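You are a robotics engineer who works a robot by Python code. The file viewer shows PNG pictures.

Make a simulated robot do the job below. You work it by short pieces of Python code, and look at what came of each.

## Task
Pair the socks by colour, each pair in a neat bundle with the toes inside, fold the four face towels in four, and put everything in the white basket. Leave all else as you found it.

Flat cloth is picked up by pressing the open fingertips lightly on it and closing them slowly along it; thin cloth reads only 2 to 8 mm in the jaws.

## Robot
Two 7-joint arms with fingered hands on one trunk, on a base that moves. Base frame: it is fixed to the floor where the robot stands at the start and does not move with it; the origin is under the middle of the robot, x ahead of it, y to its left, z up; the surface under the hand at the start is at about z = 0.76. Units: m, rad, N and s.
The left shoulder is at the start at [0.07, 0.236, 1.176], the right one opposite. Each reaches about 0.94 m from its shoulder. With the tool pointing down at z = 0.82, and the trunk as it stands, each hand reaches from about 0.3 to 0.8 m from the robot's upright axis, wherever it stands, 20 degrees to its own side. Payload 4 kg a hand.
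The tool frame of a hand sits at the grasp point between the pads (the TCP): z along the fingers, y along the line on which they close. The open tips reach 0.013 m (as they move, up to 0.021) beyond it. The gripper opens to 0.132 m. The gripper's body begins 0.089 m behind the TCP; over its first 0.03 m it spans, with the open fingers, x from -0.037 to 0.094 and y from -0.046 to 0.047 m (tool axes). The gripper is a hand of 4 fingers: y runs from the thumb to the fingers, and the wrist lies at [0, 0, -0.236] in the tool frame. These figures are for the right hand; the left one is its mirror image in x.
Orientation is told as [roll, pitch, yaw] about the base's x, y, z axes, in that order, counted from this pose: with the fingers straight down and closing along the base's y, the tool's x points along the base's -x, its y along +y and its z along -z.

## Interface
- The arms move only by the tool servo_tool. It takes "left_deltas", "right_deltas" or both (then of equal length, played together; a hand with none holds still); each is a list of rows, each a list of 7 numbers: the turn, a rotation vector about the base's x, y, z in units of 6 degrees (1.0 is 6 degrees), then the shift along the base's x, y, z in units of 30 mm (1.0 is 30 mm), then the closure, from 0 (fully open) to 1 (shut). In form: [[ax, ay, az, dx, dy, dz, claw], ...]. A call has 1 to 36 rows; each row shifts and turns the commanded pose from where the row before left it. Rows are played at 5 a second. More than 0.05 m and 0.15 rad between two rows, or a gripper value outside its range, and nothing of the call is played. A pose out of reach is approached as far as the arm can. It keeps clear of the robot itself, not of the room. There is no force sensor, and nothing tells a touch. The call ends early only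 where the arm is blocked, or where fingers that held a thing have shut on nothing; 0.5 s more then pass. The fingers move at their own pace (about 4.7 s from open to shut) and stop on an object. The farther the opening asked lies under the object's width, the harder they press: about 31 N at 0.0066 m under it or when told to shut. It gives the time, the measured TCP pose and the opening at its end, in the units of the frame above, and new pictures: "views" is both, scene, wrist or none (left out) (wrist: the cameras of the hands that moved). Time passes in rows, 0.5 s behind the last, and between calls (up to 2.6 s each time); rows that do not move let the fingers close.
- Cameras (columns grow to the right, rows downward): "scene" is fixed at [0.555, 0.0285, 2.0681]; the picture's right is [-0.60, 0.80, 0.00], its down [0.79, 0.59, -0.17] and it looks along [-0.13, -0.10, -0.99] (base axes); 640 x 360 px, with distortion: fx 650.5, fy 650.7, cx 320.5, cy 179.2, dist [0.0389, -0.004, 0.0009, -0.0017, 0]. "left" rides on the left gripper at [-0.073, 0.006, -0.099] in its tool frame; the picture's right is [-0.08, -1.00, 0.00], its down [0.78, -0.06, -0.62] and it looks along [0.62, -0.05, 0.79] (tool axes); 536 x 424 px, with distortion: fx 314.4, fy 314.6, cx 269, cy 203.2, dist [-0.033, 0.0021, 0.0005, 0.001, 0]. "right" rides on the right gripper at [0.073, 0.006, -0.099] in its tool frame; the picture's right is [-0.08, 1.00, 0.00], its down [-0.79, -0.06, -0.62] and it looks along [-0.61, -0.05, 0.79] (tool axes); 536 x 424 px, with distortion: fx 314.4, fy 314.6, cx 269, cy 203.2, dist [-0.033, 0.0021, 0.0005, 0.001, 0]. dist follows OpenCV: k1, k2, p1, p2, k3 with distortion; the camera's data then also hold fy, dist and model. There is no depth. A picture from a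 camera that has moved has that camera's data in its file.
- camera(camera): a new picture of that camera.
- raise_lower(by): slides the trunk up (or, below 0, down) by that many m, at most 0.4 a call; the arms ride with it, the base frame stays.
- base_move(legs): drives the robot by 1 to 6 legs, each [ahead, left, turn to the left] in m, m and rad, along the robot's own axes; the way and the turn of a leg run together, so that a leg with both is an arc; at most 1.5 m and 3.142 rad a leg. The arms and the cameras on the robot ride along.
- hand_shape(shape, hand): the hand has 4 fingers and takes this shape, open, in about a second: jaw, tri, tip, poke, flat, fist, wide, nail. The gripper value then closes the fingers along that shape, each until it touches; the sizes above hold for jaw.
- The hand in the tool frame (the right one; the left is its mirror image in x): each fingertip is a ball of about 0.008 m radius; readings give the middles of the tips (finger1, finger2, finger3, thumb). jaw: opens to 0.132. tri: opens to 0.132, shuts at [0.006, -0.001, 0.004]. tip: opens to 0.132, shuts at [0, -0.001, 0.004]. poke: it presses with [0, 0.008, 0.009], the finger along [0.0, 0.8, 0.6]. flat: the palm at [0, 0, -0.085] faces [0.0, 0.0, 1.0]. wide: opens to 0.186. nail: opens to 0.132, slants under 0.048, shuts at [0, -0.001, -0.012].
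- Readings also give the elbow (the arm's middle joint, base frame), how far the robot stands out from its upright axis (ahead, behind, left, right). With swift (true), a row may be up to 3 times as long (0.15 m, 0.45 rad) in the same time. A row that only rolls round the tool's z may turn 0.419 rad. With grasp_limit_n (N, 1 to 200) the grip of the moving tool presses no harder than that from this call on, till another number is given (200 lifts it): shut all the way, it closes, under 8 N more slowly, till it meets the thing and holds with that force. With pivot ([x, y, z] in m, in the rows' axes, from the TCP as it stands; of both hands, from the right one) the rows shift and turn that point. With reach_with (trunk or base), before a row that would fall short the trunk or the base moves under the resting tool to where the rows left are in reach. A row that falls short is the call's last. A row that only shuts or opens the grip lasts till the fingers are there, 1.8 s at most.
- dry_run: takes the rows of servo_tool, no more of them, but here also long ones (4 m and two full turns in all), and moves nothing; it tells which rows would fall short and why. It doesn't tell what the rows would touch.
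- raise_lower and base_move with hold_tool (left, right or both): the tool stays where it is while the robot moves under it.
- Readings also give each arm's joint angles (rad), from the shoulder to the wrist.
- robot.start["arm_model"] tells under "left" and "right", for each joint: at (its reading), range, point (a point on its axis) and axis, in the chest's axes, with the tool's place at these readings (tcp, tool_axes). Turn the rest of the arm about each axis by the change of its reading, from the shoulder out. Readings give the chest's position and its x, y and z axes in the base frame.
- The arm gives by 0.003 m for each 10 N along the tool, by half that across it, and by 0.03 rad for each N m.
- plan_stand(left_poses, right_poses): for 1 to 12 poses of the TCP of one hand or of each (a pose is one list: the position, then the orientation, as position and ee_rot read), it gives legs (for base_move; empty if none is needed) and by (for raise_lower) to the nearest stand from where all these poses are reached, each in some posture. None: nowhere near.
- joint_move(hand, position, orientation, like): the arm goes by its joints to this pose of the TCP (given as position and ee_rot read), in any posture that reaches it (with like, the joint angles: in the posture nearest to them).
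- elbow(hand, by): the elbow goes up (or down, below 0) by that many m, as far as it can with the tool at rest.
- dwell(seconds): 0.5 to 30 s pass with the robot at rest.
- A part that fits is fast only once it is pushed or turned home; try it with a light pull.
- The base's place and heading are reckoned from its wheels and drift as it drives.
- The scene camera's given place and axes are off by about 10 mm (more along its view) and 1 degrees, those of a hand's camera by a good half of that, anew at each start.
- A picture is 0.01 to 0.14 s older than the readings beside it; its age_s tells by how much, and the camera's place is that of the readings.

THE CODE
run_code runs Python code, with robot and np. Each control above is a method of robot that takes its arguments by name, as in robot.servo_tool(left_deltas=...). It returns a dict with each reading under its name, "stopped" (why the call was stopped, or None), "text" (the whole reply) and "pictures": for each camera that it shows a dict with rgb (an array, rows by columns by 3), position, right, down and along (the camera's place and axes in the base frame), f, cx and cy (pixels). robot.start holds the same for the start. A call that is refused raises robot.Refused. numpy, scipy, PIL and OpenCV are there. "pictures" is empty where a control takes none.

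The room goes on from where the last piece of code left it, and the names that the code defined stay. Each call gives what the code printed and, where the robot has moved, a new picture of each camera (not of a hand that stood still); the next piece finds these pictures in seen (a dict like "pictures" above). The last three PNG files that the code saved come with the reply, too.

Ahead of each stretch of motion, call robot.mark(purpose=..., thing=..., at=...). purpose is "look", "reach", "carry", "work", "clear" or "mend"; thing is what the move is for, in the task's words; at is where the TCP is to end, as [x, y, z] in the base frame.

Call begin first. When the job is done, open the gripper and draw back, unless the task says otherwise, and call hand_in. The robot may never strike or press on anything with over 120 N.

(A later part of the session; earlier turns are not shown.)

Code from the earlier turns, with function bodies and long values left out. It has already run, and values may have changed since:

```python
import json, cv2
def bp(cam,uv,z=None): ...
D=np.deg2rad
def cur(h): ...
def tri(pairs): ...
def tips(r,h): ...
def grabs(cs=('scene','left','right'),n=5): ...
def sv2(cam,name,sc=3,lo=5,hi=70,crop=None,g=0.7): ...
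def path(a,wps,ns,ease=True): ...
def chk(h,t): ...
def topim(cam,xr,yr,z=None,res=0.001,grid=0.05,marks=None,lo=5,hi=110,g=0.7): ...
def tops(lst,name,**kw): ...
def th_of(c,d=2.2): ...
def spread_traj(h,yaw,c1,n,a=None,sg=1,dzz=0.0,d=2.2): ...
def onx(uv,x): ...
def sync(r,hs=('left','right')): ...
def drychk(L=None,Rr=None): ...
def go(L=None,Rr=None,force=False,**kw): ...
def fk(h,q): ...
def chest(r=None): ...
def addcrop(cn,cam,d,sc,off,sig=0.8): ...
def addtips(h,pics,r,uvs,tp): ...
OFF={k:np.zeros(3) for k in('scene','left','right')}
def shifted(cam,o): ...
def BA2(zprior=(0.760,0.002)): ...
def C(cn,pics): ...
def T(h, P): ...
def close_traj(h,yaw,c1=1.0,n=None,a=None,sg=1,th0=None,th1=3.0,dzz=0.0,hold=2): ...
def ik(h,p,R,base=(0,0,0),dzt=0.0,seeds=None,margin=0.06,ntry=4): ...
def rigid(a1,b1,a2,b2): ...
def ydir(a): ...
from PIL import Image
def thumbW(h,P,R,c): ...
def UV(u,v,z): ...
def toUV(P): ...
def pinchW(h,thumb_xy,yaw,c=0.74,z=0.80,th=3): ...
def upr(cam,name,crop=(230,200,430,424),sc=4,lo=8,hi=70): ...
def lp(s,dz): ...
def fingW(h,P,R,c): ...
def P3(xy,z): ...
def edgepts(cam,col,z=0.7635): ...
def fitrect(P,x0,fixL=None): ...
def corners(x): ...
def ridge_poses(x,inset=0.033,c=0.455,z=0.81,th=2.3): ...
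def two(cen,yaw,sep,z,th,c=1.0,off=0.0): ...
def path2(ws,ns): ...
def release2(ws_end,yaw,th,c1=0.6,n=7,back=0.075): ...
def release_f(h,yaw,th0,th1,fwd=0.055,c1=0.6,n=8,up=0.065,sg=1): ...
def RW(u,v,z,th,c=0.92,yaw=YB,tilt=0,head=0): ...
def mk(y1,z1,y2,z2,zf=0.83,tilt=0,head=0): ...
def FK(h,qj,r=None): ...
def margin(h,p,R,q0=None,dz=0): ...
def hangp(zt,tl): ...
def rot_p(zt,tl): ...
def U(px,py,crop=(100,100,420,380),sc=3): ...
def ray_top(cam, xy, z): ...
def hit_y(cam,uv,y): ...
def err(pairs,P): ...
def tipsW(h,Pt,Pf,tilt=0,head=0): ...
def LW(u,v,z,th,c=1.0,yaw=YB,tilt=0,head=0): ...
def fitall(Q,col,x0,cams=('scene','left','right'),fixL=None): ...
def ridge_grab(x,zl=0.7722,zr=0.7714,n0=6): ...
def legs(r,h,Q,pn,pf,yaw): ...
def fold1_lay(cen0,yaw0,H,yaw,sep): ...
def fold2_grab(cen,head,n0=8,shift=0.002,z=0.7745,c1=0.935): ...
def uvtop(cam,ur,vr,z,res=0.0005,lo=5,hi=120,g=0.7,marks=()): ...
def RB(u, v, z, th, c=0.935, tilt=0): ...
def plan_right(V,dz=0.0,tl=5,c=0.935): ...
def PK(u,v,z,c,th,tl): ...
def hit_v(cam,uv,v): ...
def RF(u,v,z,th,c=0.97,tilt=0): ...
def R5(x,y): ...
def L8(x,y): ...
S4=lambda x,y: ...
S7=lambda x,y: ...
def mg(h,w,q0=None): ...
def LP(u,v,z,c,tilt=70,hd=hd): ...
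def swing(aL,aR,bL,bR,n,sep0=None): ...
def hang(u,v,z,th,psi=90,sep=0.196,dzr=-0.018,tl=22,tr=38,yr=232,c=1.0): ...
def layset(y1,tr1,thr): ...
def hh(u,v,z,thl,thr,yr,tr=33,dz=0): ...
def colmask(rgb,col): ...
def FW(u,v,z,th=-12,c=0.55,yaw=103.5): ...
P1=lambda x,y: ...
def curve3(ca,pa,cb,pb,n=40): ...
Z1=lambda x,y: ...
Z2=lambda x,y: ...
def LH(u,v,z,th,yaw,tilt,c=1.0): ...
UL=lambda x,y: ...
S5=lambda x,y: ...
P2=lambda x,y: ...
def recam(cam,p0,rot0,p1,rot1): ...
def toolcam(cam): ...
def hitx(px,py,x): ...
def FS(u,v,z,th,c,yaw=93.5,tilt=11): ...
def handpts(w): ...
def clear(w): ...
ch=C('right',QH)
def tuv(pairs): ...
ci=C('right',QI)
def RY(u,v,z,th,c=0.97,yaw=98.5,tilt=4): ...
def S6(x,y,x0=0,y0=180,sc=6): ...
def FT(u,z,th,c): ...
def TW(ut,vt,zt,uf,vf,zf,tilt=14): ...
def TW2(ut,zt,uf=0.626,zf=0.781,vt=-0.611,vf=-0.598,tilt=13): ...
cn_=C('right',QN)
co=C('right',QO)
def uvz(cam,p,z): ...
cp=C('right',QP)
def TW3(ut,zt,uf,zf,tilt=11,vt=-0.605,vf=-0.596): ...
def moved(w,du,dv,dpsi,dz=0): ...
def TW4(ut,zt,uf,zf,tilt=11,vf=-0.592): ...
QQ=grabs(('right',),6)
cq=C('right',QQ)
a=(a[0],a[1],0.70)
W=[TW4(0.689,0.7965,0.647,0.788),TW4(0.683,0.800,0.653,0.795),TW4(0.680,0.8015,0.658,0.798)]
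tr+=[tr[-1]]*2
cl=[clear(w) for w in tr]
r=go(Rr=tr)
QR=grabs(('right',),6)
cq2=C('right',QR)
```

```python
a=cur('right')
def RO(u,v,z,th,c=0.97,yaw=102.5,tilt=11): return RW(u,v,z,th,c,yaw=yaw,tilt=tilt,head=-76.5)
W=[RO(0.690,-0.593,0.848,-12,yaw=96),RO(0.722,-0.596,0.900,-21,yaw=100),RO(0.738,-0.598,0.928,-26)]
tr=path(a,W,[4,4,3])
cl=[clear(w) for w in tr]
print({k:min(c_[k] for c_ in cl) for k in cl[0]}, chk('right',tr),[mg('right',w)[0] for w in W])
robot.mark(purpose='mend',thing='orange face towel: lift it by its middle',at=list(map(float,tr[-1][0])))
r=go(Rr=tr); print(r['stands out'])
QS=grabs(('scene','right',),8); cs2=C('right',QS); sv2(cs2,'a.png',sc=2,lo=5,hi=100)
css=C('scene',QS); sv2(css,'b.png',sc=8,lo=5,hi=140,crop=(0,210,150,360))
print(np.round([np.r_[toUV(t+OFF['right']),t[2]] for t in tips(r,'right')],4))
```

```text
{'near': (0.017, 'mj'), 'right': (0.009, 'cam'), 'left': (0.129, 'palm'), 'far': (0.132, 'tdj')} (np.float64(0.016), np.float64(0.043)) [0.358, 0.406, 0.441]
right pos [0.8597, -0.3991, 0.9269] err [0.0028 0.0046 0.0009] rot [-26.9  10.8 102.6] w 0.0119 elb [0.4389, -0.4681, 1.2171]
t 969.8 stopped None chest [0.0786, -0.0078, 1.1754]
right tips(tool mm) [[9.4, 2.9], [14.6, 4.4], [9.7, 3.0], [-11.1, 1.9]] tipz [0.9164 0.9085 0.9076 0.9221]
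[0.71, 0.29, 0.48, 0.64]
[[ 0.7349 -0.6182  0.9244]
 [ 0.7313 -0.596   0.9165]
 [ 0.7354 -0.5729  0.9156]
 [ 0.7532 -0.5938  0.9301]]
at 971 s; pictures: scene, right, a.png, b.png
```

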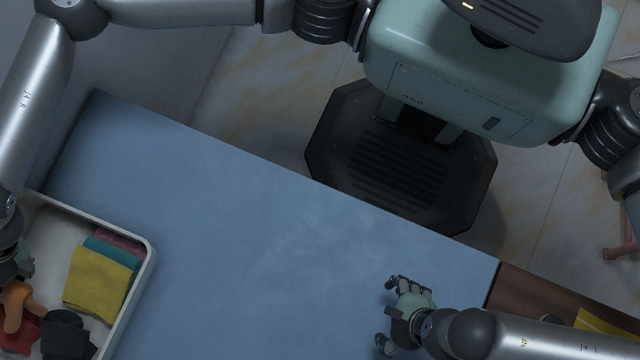

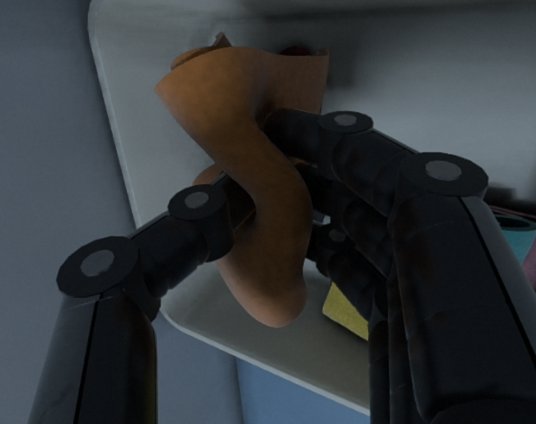

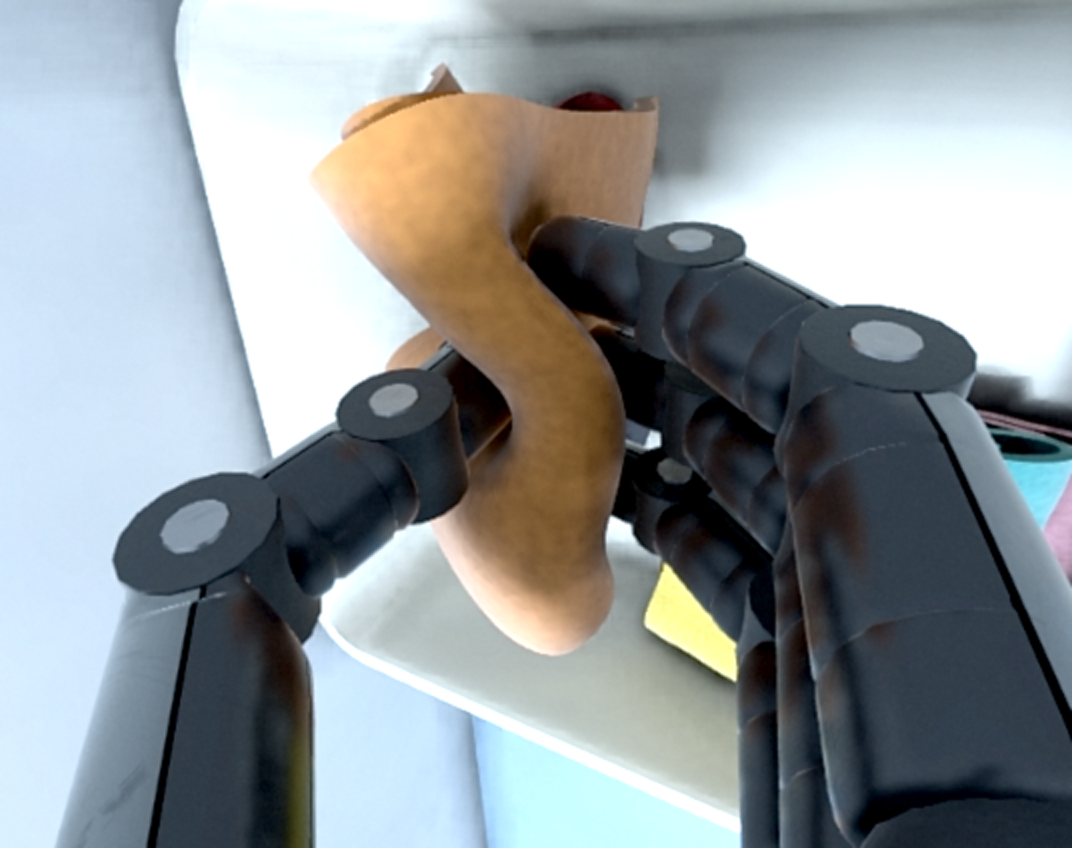

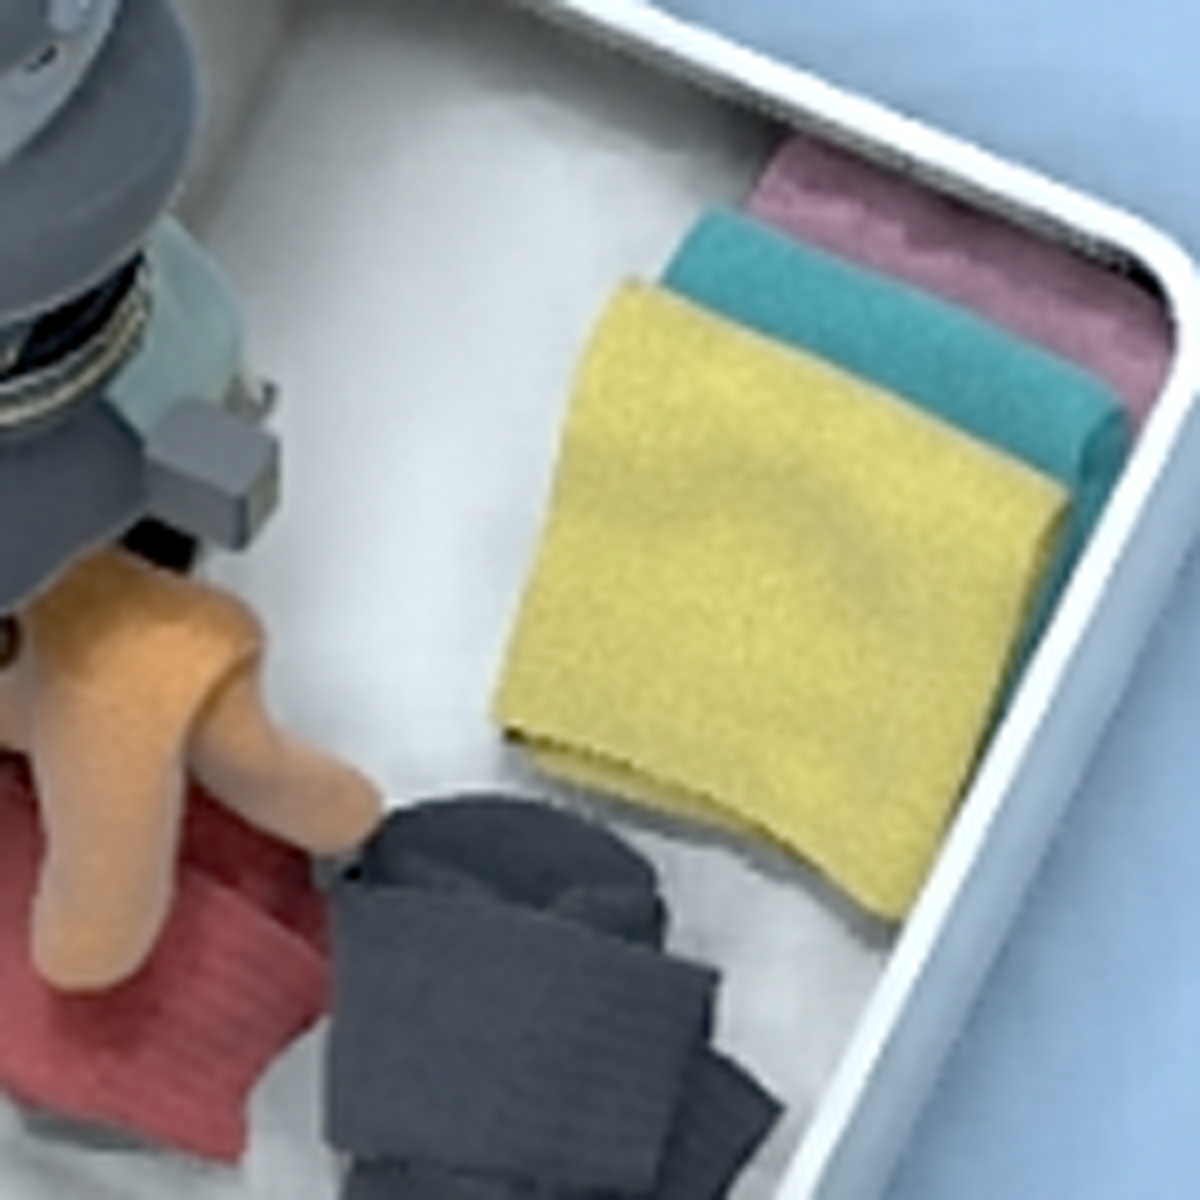

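```python
def S8(x,y): return S6(x,y,0,210,8)
for z in(0.80,0.82,0.84,0.86,0.88):
    print(z,'lower tube',np.round(toUV(bp(css,[S8(362,828)],z)[0]),3),'top tube',np.round(toUV(bp(css,[S8(85,985)],z)[0]),3),'| cam: low corner',uvz(cs2,(656,99),z),'top corner',uvz(cs2,(443,66),z),'top tube',uvz(cs2,(388,368),z))
P=tri([(css,S8(85,985)),(cs2,P2(392,360))]); print('top tube end',np.round(np.r_[toUV(P),P[2]],3))
print('apex left',np.round(toUV(bp(css,[S8(255,640)],0.935)[0]),3),hit_v(cs2,P2(555,654),-0.545))
print('cam',np.round(toUV(cs2['position']),3),cs2['position'][2])
sv2(cs2,'a.png',sc=7,lo=5,hi=90,crop=(160,15,345,130))
```

```text
0.8 lower tube [ 0.777 -0.553] top tube [ 0.833 -0.594] | cam: low corner [0.761, -0.642] top corner [0.844, -0.654] top tube [0.889, -0.52]
0.82 lower tube [ 0.773 -0.545] top tube [ 0.829 -0.586] | cam: low corner [0.754, -0.643] top corner [0.831, -0.653] top tube [0.872, -0.531]
0.84 lower tube [ 0.769 -0.538] top tube [ 0.824 -0.578] | cam: low corner [0.748, -0.643] top corner [0.817, -0.652] top tube [0.854, -0.543]
0.86 lower tube [ 0.766 -0.531] top tube [ 0.82 -0.57] | cam: low corner [0.742, -0.644] top corner [0.804, -0.652] top tube [0.837, -0.554]
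0.88 lower tube [ 0.762 -0.524] top tube [ 0.815 -0.563] | cam: low corner [0.736, -0.644] top corner [0.79, -0.651] top tube [0.819, -0.565]
top tube end [ 0.818 -0.566  0.876]
apex left [ 0.726 -0.543] [ 0.7301 -0.545   0.9434]
cam [ 0.693 -0.647] 1.0243960859776164
at 971 s; pictures: a.png
```

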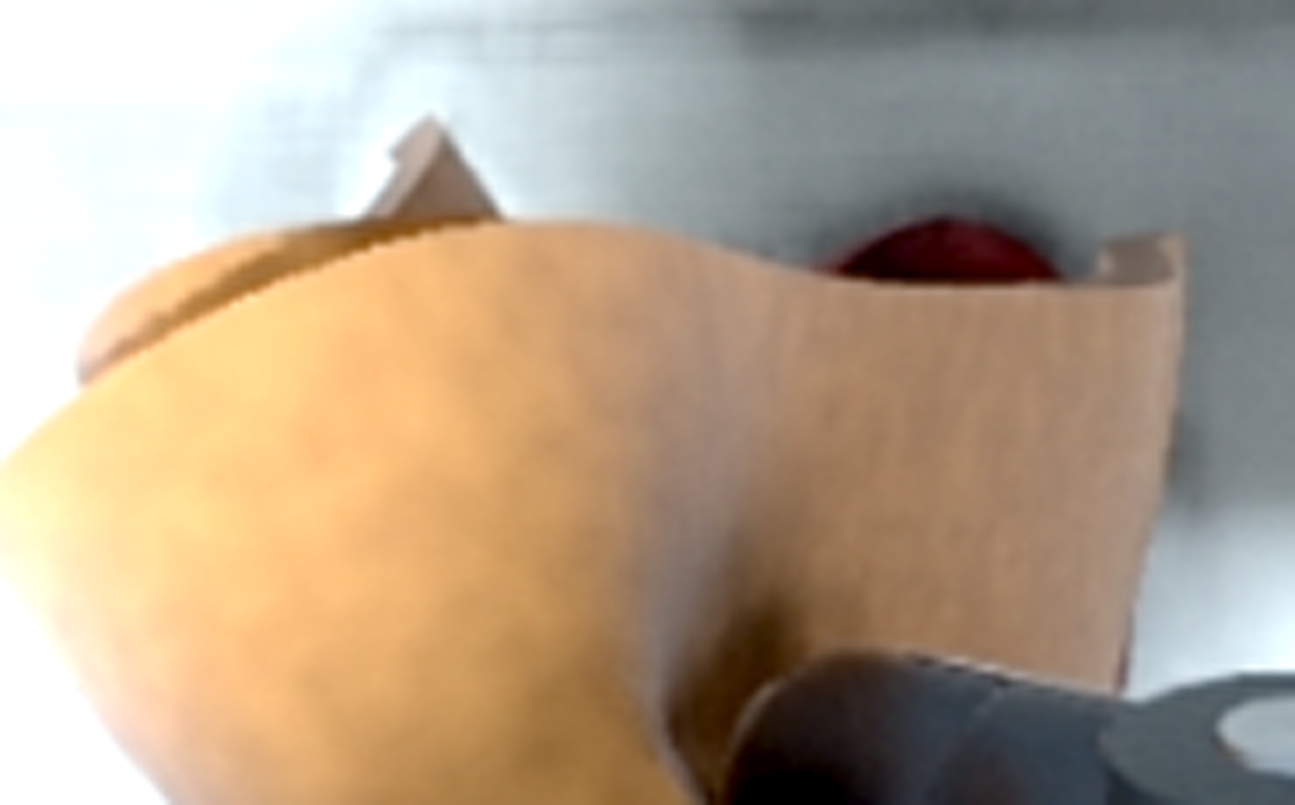

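```python
a=cur('right'); V3=-0.604
W=[RO(0.737,V3,0.882,-27,tilt=14),RO(0.713,V3,0.861,-27,tilt=14),RO(0.690,V3,0.835,-24,tilt=14),RO(0.675,V3,0.808,-19,tilt=13),RO(0.666,V3,0.790,-15,tilt=13)]
tr=path(a,W,[3,3,3,3,3])
cl=[clear(w) for w in tr]
print({k:min(c_[k] for c_ in cl) for k in cl[0]}, chk('right',tr),[mg('right',w)[0] for w in W])
robot.mark(purpose='mend',thing='orange face towel: lay it down again with even halves',at=list(map(float,tr[-1][0])))
r=go(Rr=tr); print(r['stands out'])
QT=grabs(('scene','right',),8); ct=C('right',QT); sv2(ct,'a.png',sc=2,lo=5,hi=100)
cst=C('scene',QT); sv2(cst,'b.png',sc=8,lo=5,hi=140,crop=(0,210,150,360))
print(np.round([np.r_[toUV(t+OFF['right']),t[2]] for t in tips(r,'right')],4))
```

```text
{'near': (0.005, 'mj'), 'right': (0.007, 'cam'), 'left': (0.137, 'palm'), 'far': (0.116, 'tdj')} (np.float64(0.018), np.float64(0.03)) [0.521, 0.543, 0.532, 0.502, 0.474]
right pos [0.7907, -0.422, 0.7893] err [0.0024 0.0044 0.0013] rot [-15.8  13.  102.6] w 0.0088 elb [0.4409, -0.4698, 1.18]
t 974.7 stopped None chest [0.0783, -0.0077, 1.1763]
right tips(tool mm) [[9.2, 3.2], [14.7, 5.3], [9.4, 4.5], [-10.0, 2.2]] tipz [0.781  0.7724 0.7693 0.7817]
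[0.65, 0.29, 0.48, 0.64]
[[ 0.6616 -0.6243  0.789 ]
 [ 0.6572 -0.6023  0.7804]
 [ 0.6624 -0.5795  0.7773]
 [ 0.6802 -0.6002  0.7897]]
at 975 s; pictures: scene, right, a.png, b.png
```

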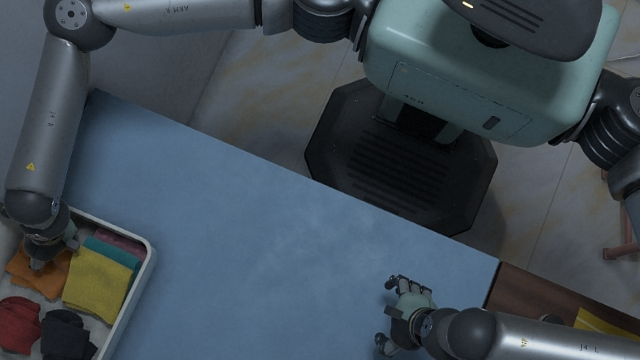

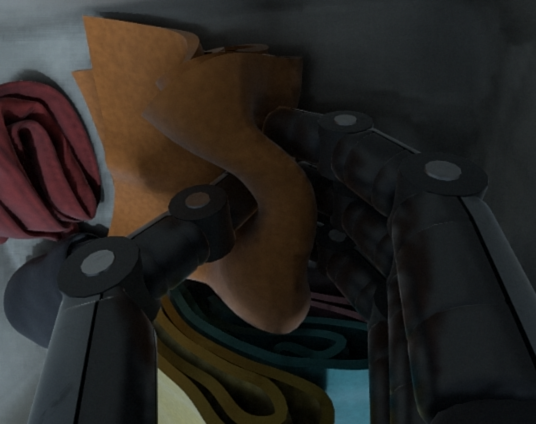

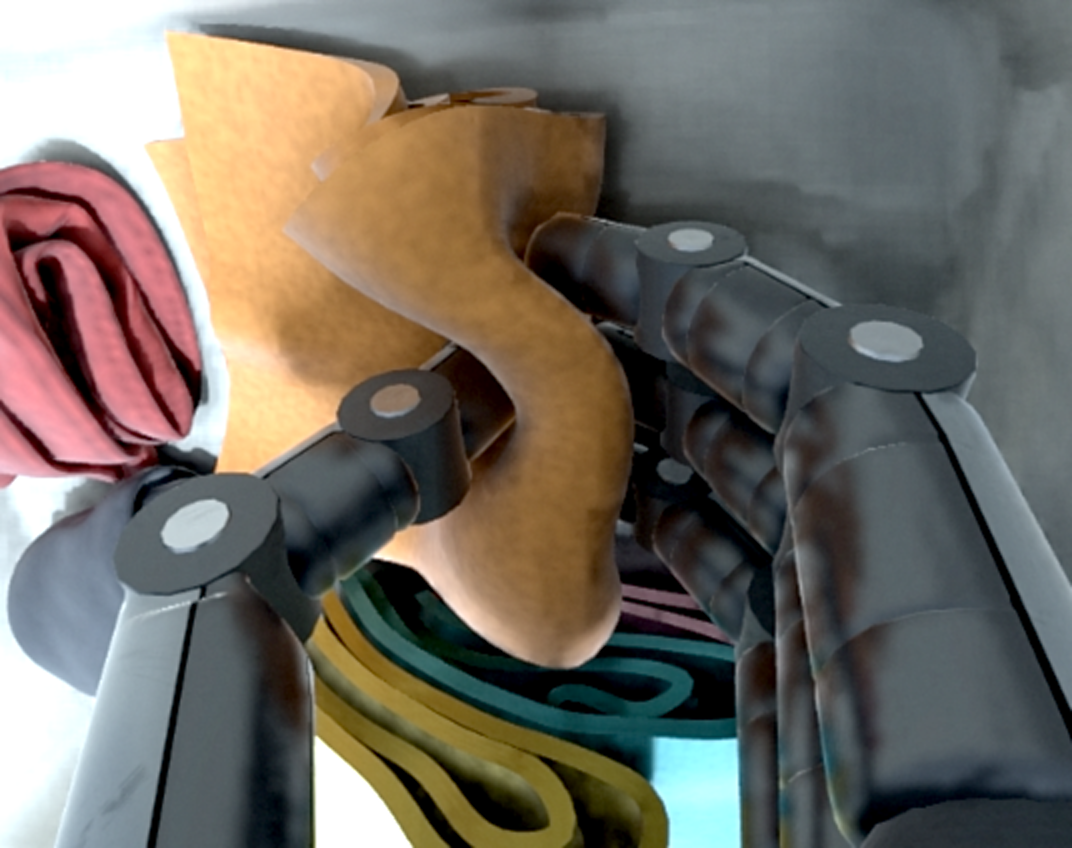

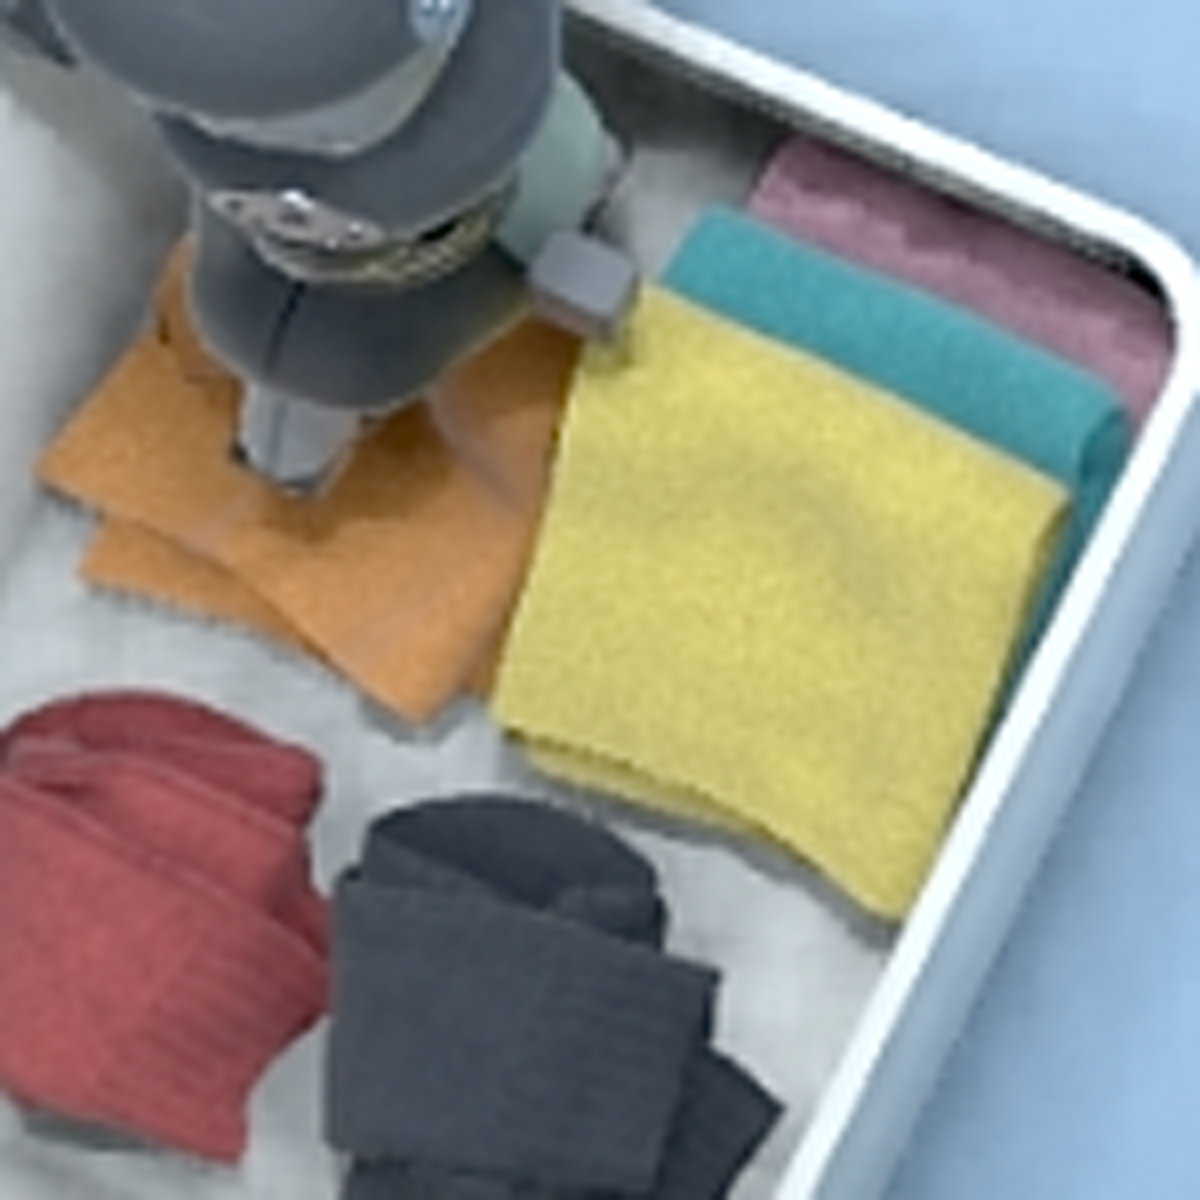

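```python
print('cam',np.round(toUV(ct['position']),3),ct['position'][2])
print('top',uvz(ct,(167,32),0.775),'L2',uvz(ct,(147,147),0.771),'edge mid',uvz(ct,(228,360),0.778),'valley',uvz(ct,(400,95),0.78),'lower fold',uvz(ct,(605,115),0.772),'inner',uvz(ct,(535,95),0.776))
for nm,p,z in[('top corner',(37,468),0.775),('L2',(80,572),0.771),('top tube',(418,722),0.785),('lower tube',(485,700),0.772)]: print(nm,np.round(toUV(bp(cst,[S8(*p)],z)[0]),3))
sv2(ct,'a.png',sc=8,lo=3,hi=70,crop=(150,5,320,100))
sv2(cst,'b.png',sc=16,lo=10,hi=130,crop=(0,235,80,310))
```

```text
cam [ 0.639 -0.648] 0.8967333615602044
top [0.752, -0.667] L2 [0.768, -0.645] edge mid [0.753, -0.596] valley [0.697, -0.653] lower fold [0.661, -0.648] inner [0.673, -0.652]
top corner [ 0.737 -0.673]
L2 [ 0.755 -0.653]
top tube [ 0.752 -0.558]
lower tube [ 0.743 -0.55 ]
at 975 s; pictures: a.png, b.png
```

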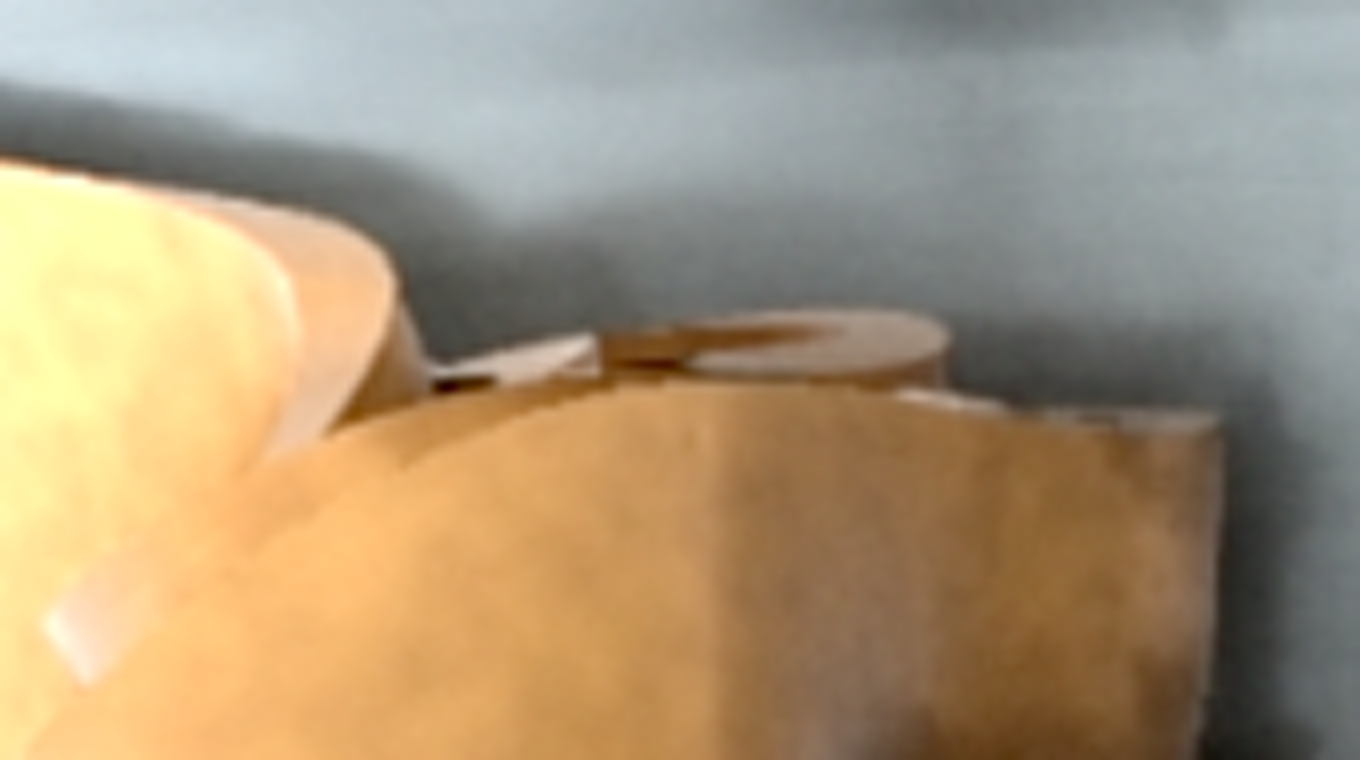

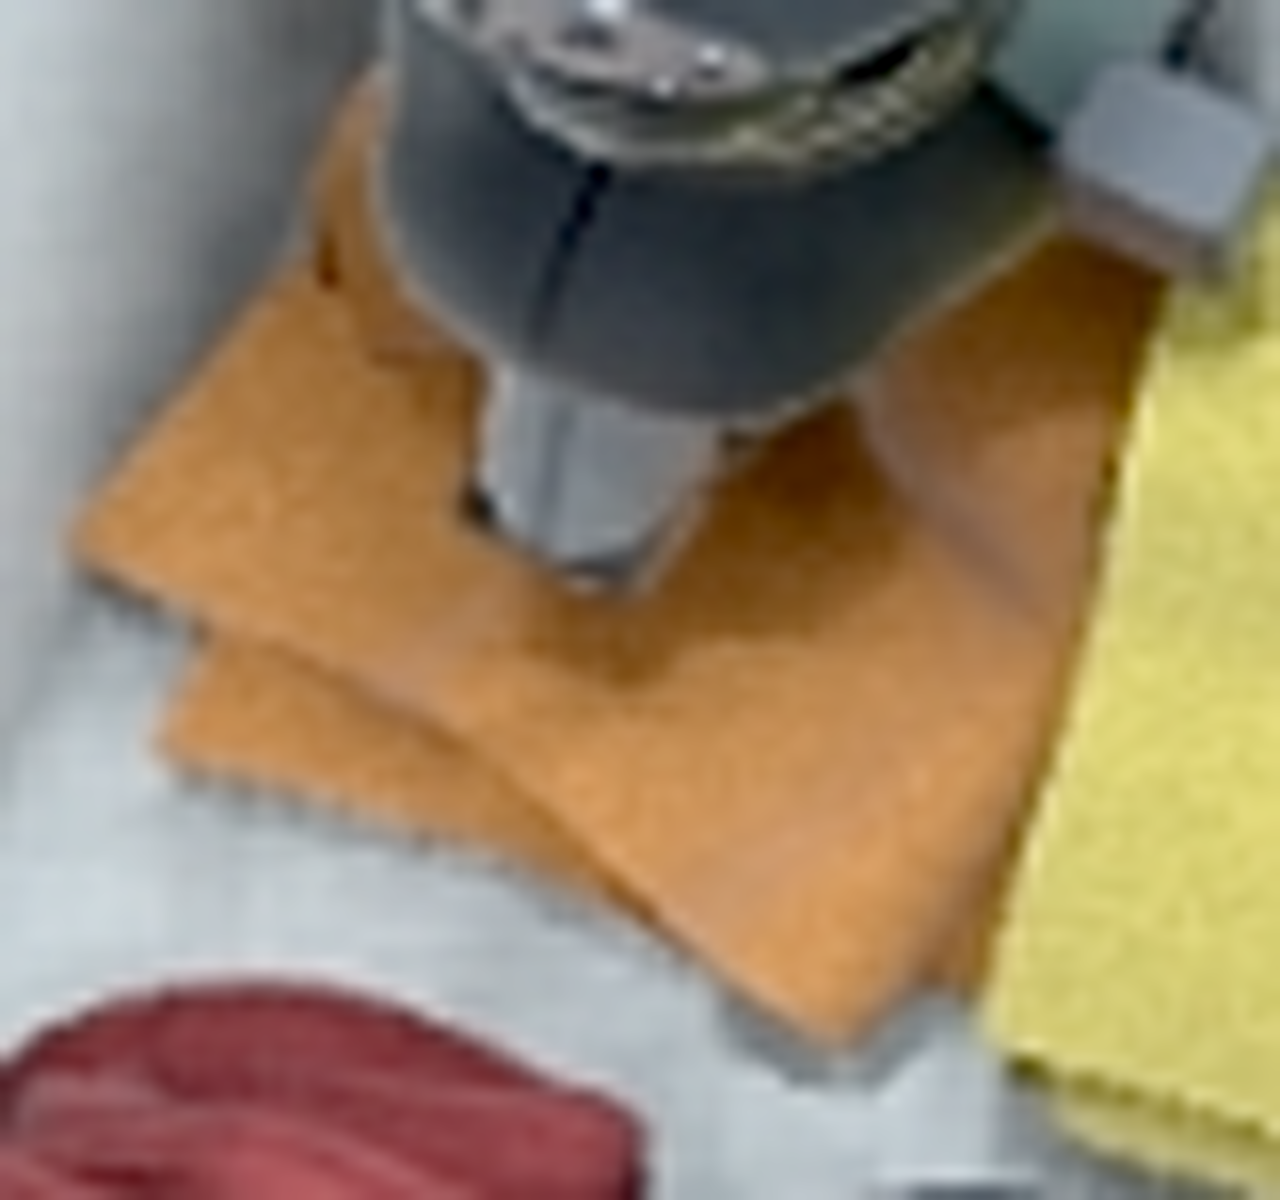

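```python
a=cur('right'); Vg=V3+0.001
def FO(u,z,th,c): return FS(u,Vg,z,th,c,yaw=102.5,tilt=13)
W=[FO(0.643,0.782,-14,0.66),FO(0.626,0.784,-14,0.33),FO(0.613,0.792,-12,0.05),FO(0.614,0.835,-10,0.0),FO(0.622,0.875,-8,0.0)]
tr=path(a,W,[8,8,7,3,3])
cl=[clear(w) for w in tr]
print({k:min(c_[k] for c_ in cl) for k in cl[0]}, chk('right',tr),[mg('right',w)[0] for w in W])
print([np.round(q[1:4],3).tolist() for w in W for q in handpts(w) if q[0]=='ttip'])
robot.mark(purpose='clear',thing='orange face towel',at=list(map(float,tr[-1][0])))
r=go(Rr=tr); print(r['stands out'])
QU=grabs(('scene','right',),10); cu=C('right',QU); sv2(cu,'a.png',sc=2,lo=5,hi=110)
csu=C('scene',QU); sv2(csu,'b.png',sc=8,lo=5,hi=140,crop=(0,210,150,360))
Image.fromarray(uvtop(cu,(0.57,0.82),(-0.69,-0.40),0.78,res=0.0003)).save('c.png')
```

```text
{'near': (0.0, 'mj'), 'right': (0.009, 'cam'), 'left': (0.135, 'palm'), 'far': (0.104, 'ttip')} (np.float64(0.016), np.float64(0.012)) [0.456, 0.446, 0.409, 0.331, 0.267]
[[0.704, -0.601, 0.798], [0.73, -0.6, 0.81], [0.754, -0.599, 0.822], [0.762, -0.6, 0.862], [0.771, -0.602, 0.897]]
right pos [0.8178, -0.4133, 0.8904] err [0.0024 0.0038 0.0021] rot [ -9.1  12.9 102.8] w 0.1316 elb [0.477, -0.424, 1.2209]
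t 982.2 stopped None chest [0.0786, -0.0073, 1.1763]
right tips(tool mm) [[73.7, 4.4], [73.4, 4.8], [73.6, 5.1], [-76.4, 4.0]] tipz [0.872  0.8665 0.861  0.8903]
[0.72, 0.29, 0.48, 0.64]
at 982 s; pictures: scene, right, a.png, b.png, c.png
```

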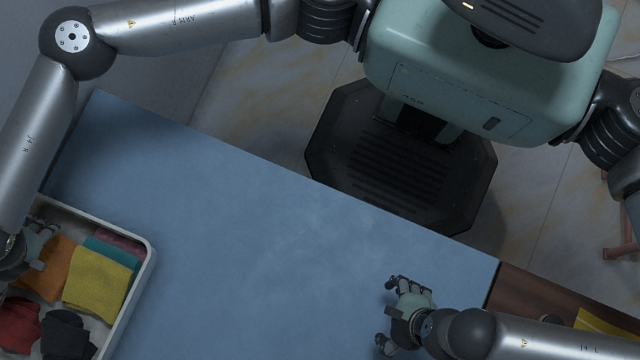

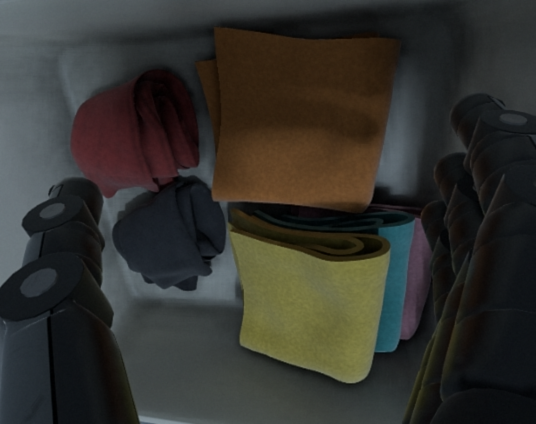

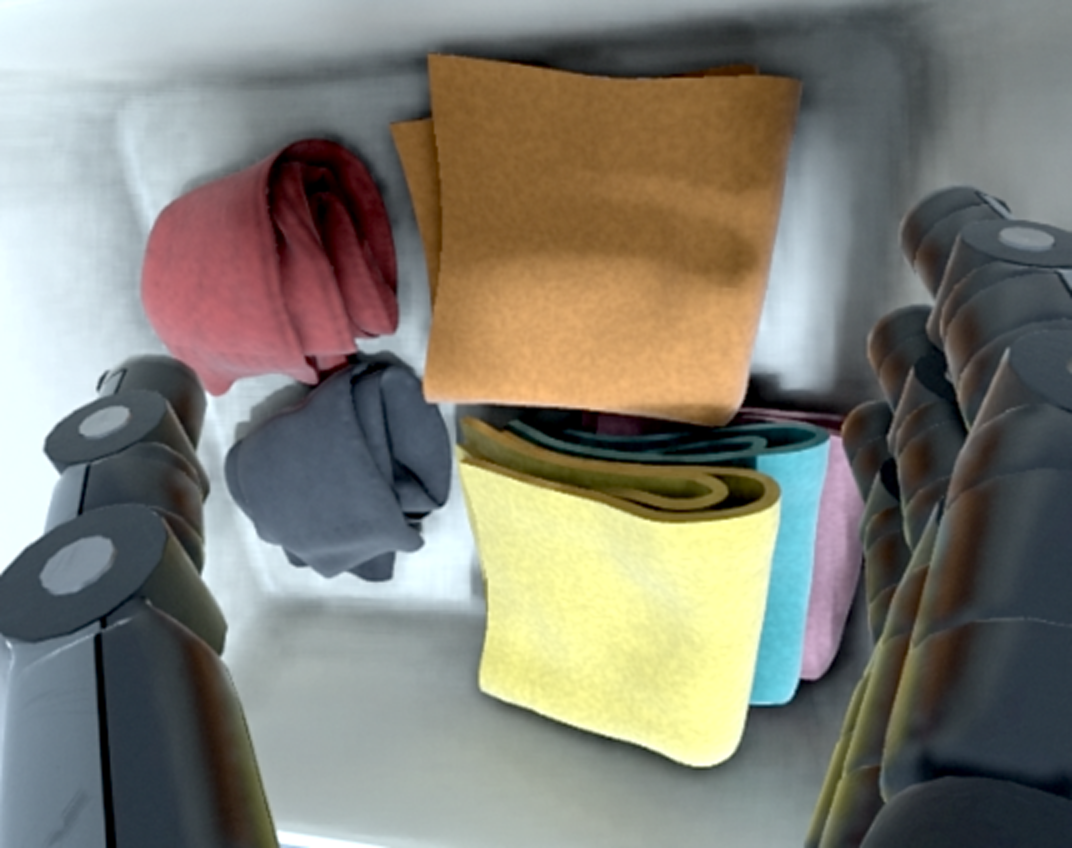

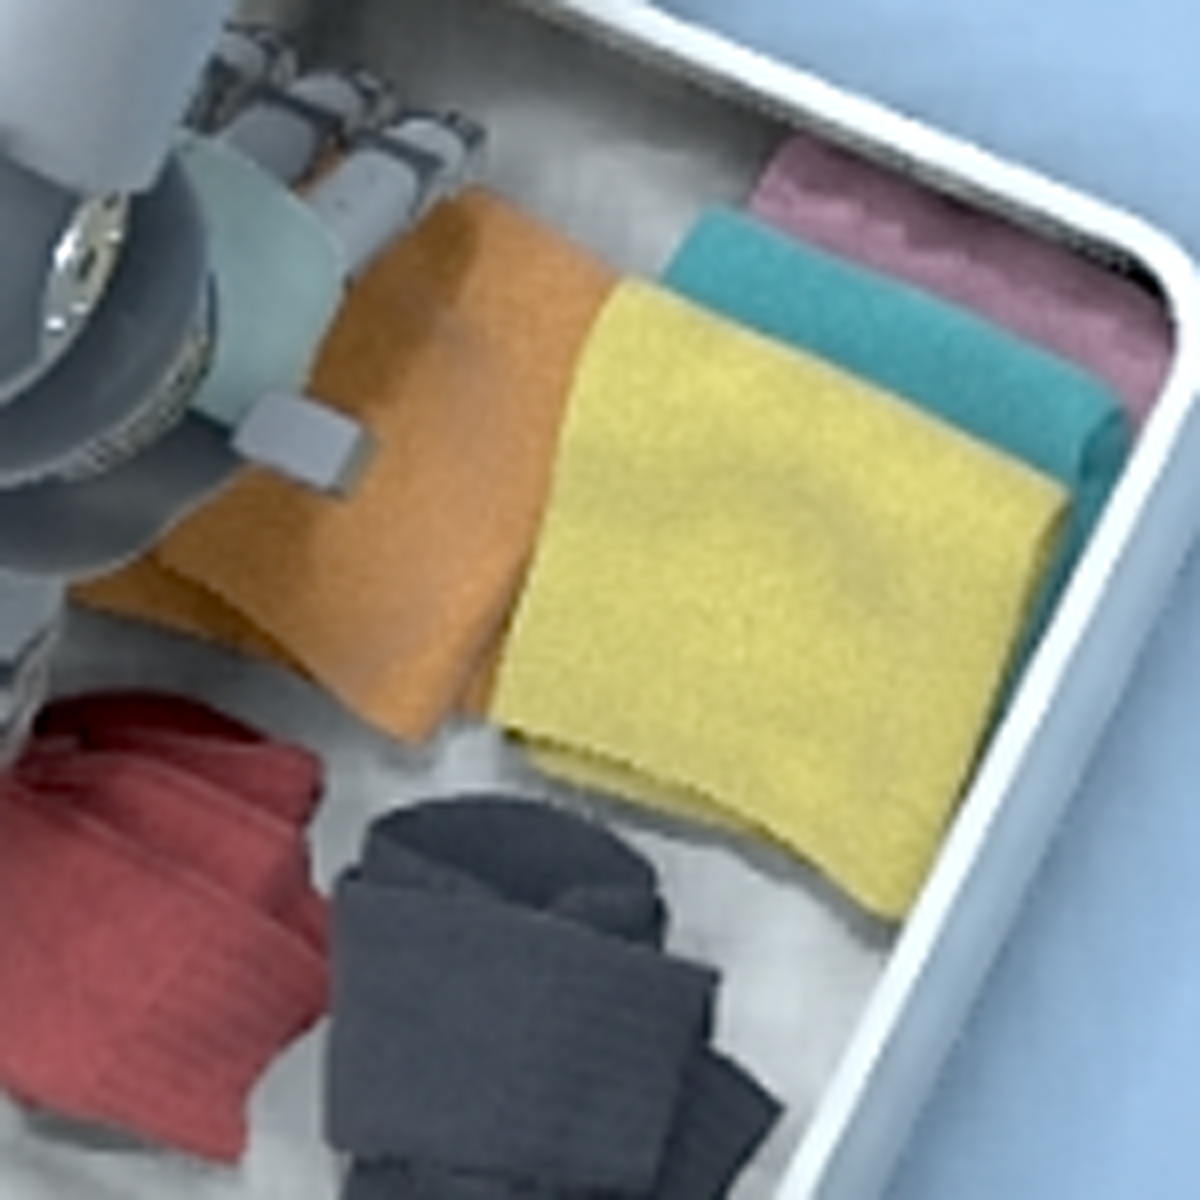

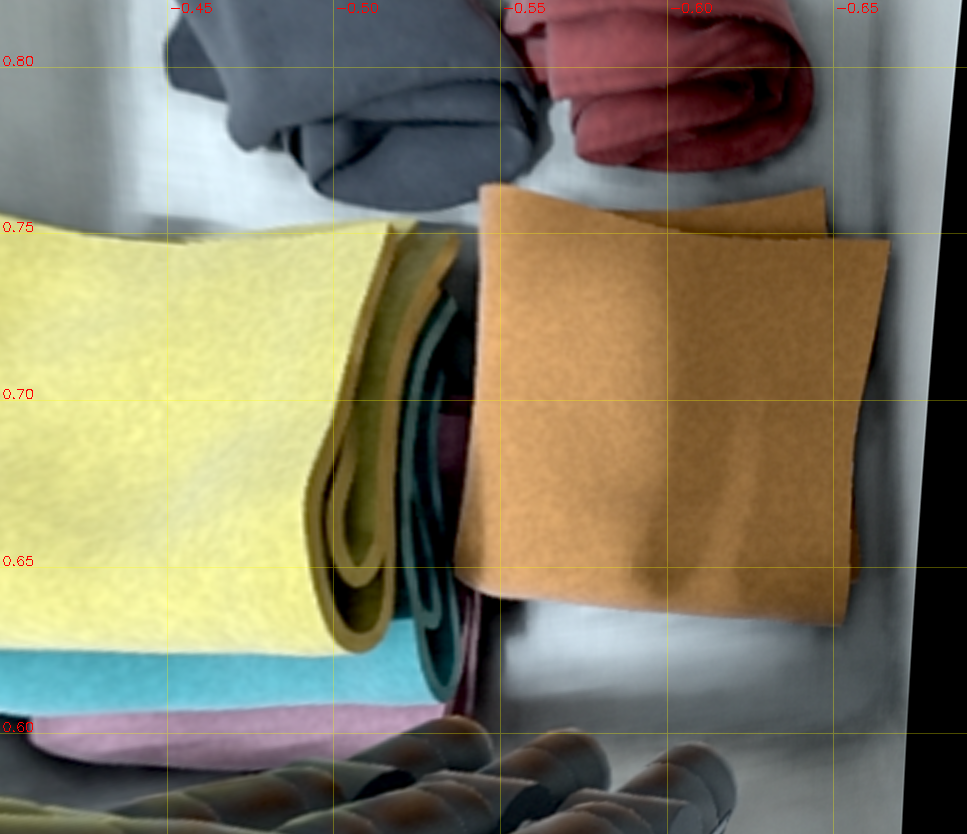

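```python
QU=grabs(('right',),25); cu=C('right',QU)
sv2(cu,'a.png',sc=6,lo=4,hi=60,crop=(215,190,435,275))
sv2(ct,'b.png',sc=6,lo=3,hi=35,crop=(150,270,380,424))
sv2(cu,'c.png',sc=5,lo=5,hi=70,crop=(60,55,240,305))
```

```text
at 982 s; pictures: a.png, b.png, c.png
```

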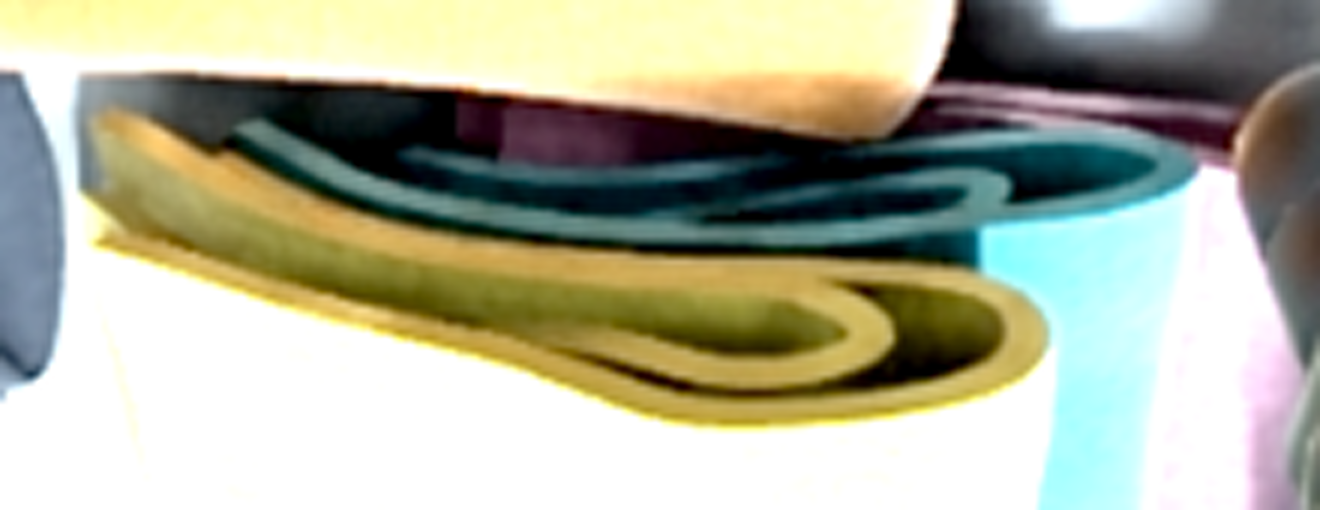

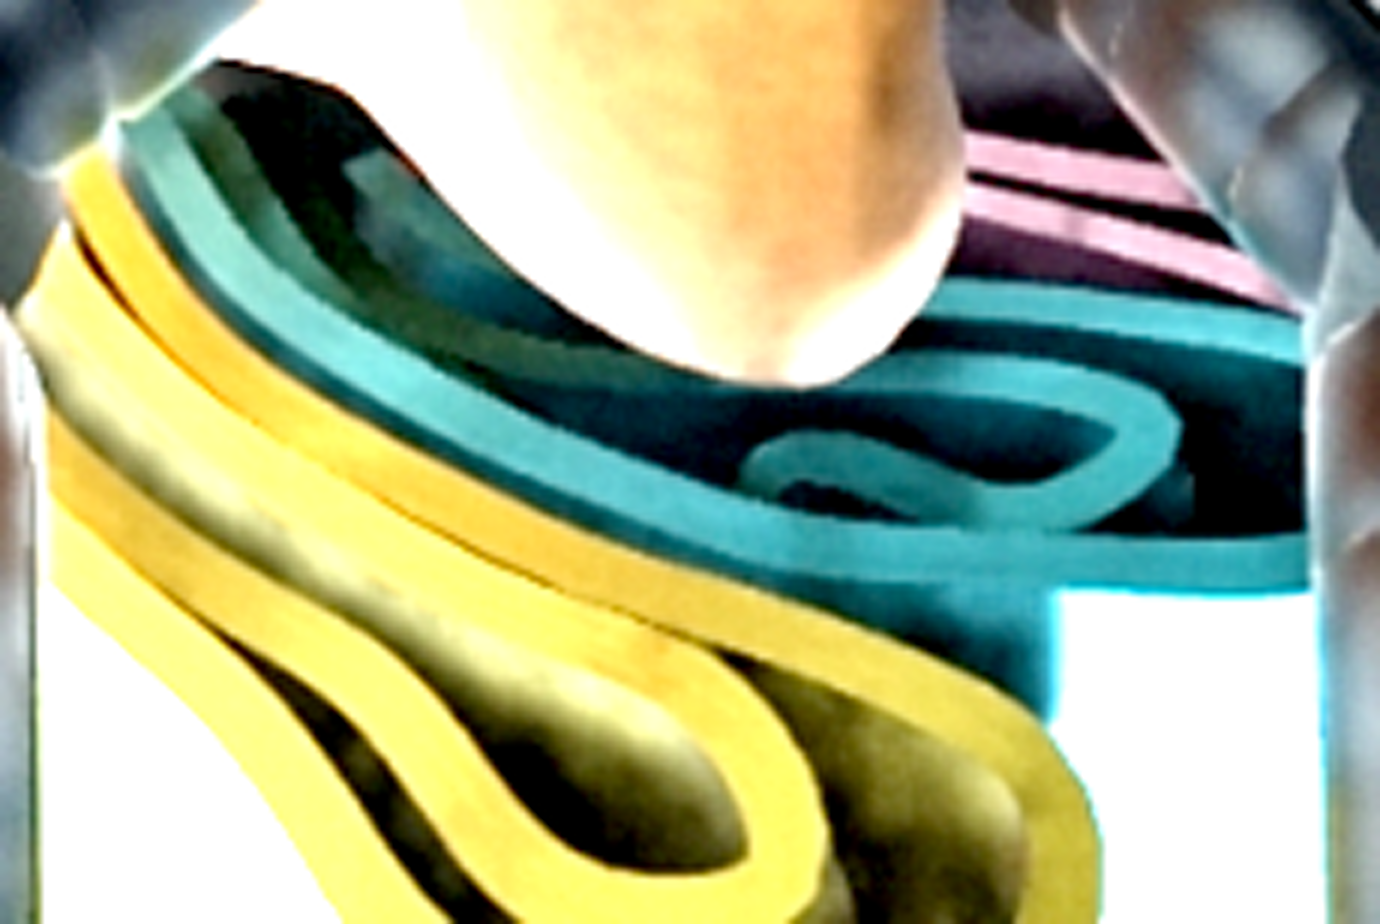

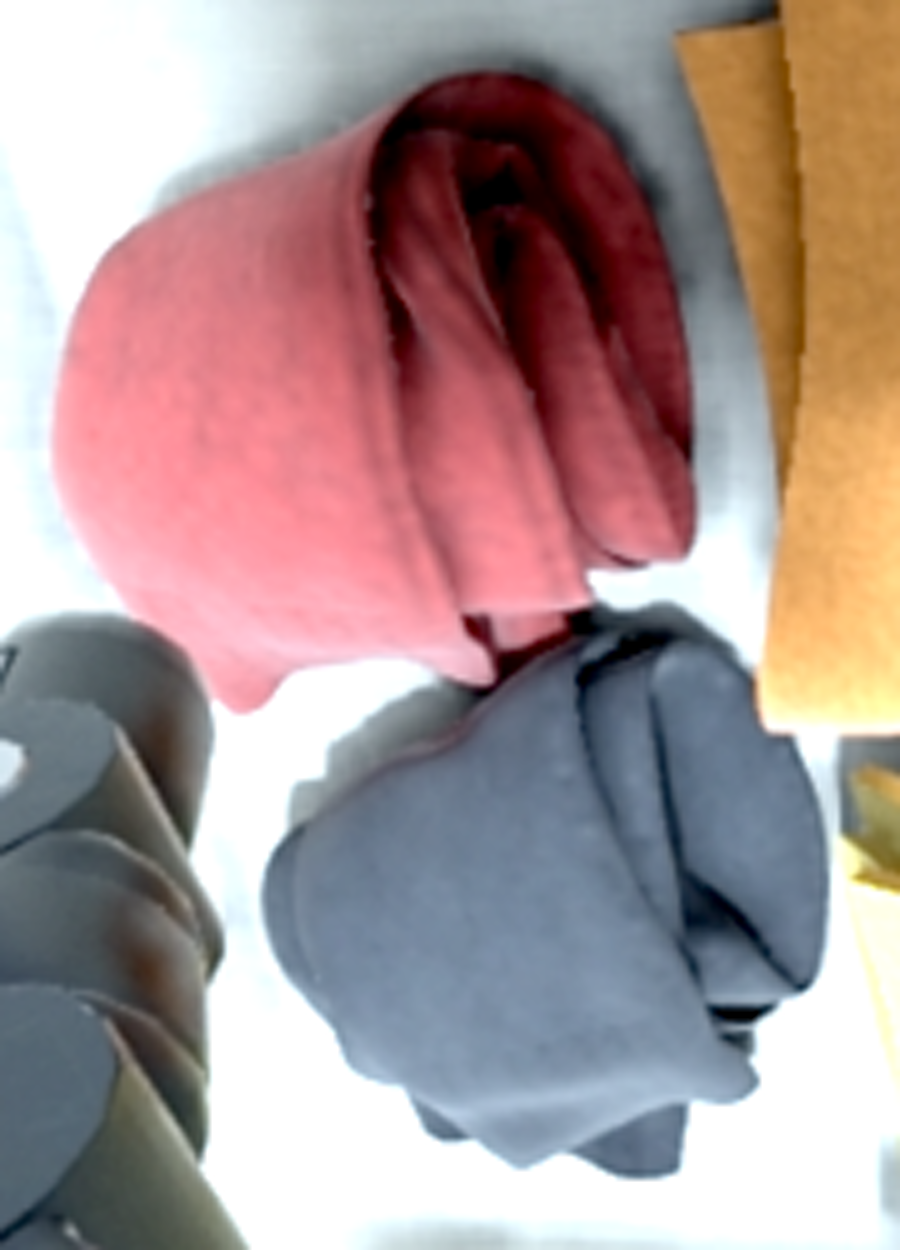

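```python
def enh(cam,crop,sc=6,hi=30,ch=1,flip=True):
    im=cam['rgb'][crop[1]:crop[3],crop[0]:crop[2]].astype(np.float32)
    im=(255*np.clip((im-2)/(hi-2),0,1)**0.6).astype(np.uint8)
    if flip: im=im[::-1]
    return cv2.resize(im,None,fx=sc,fy=sc,interpolation=cv2.INTER_CUBIC)
A=np.vstack([enh(cn_,(185,315,445,385),5),enh(co,(175,315,435,385),5),enh(cq,(160,285,420,355),5)])
Image.fromarray(A).save('a.png')
B=np.vstack([enh(cq2,(150,270,410,340),5),enh(ct,(150,275,410,375),5),enh(cp,(190,245,450,315),5)])
Image.fromarray(B).save('b.png')
Cc=np.vstack([enh(ci,(370,245,460,340),7,hi=35),enh(ch,(370,195,460,290),7,hi=45)])
Image.fromarray(Cc).save('c.png')
```

```text
at 982 s; pictures: a.png, b.png, c.png
```

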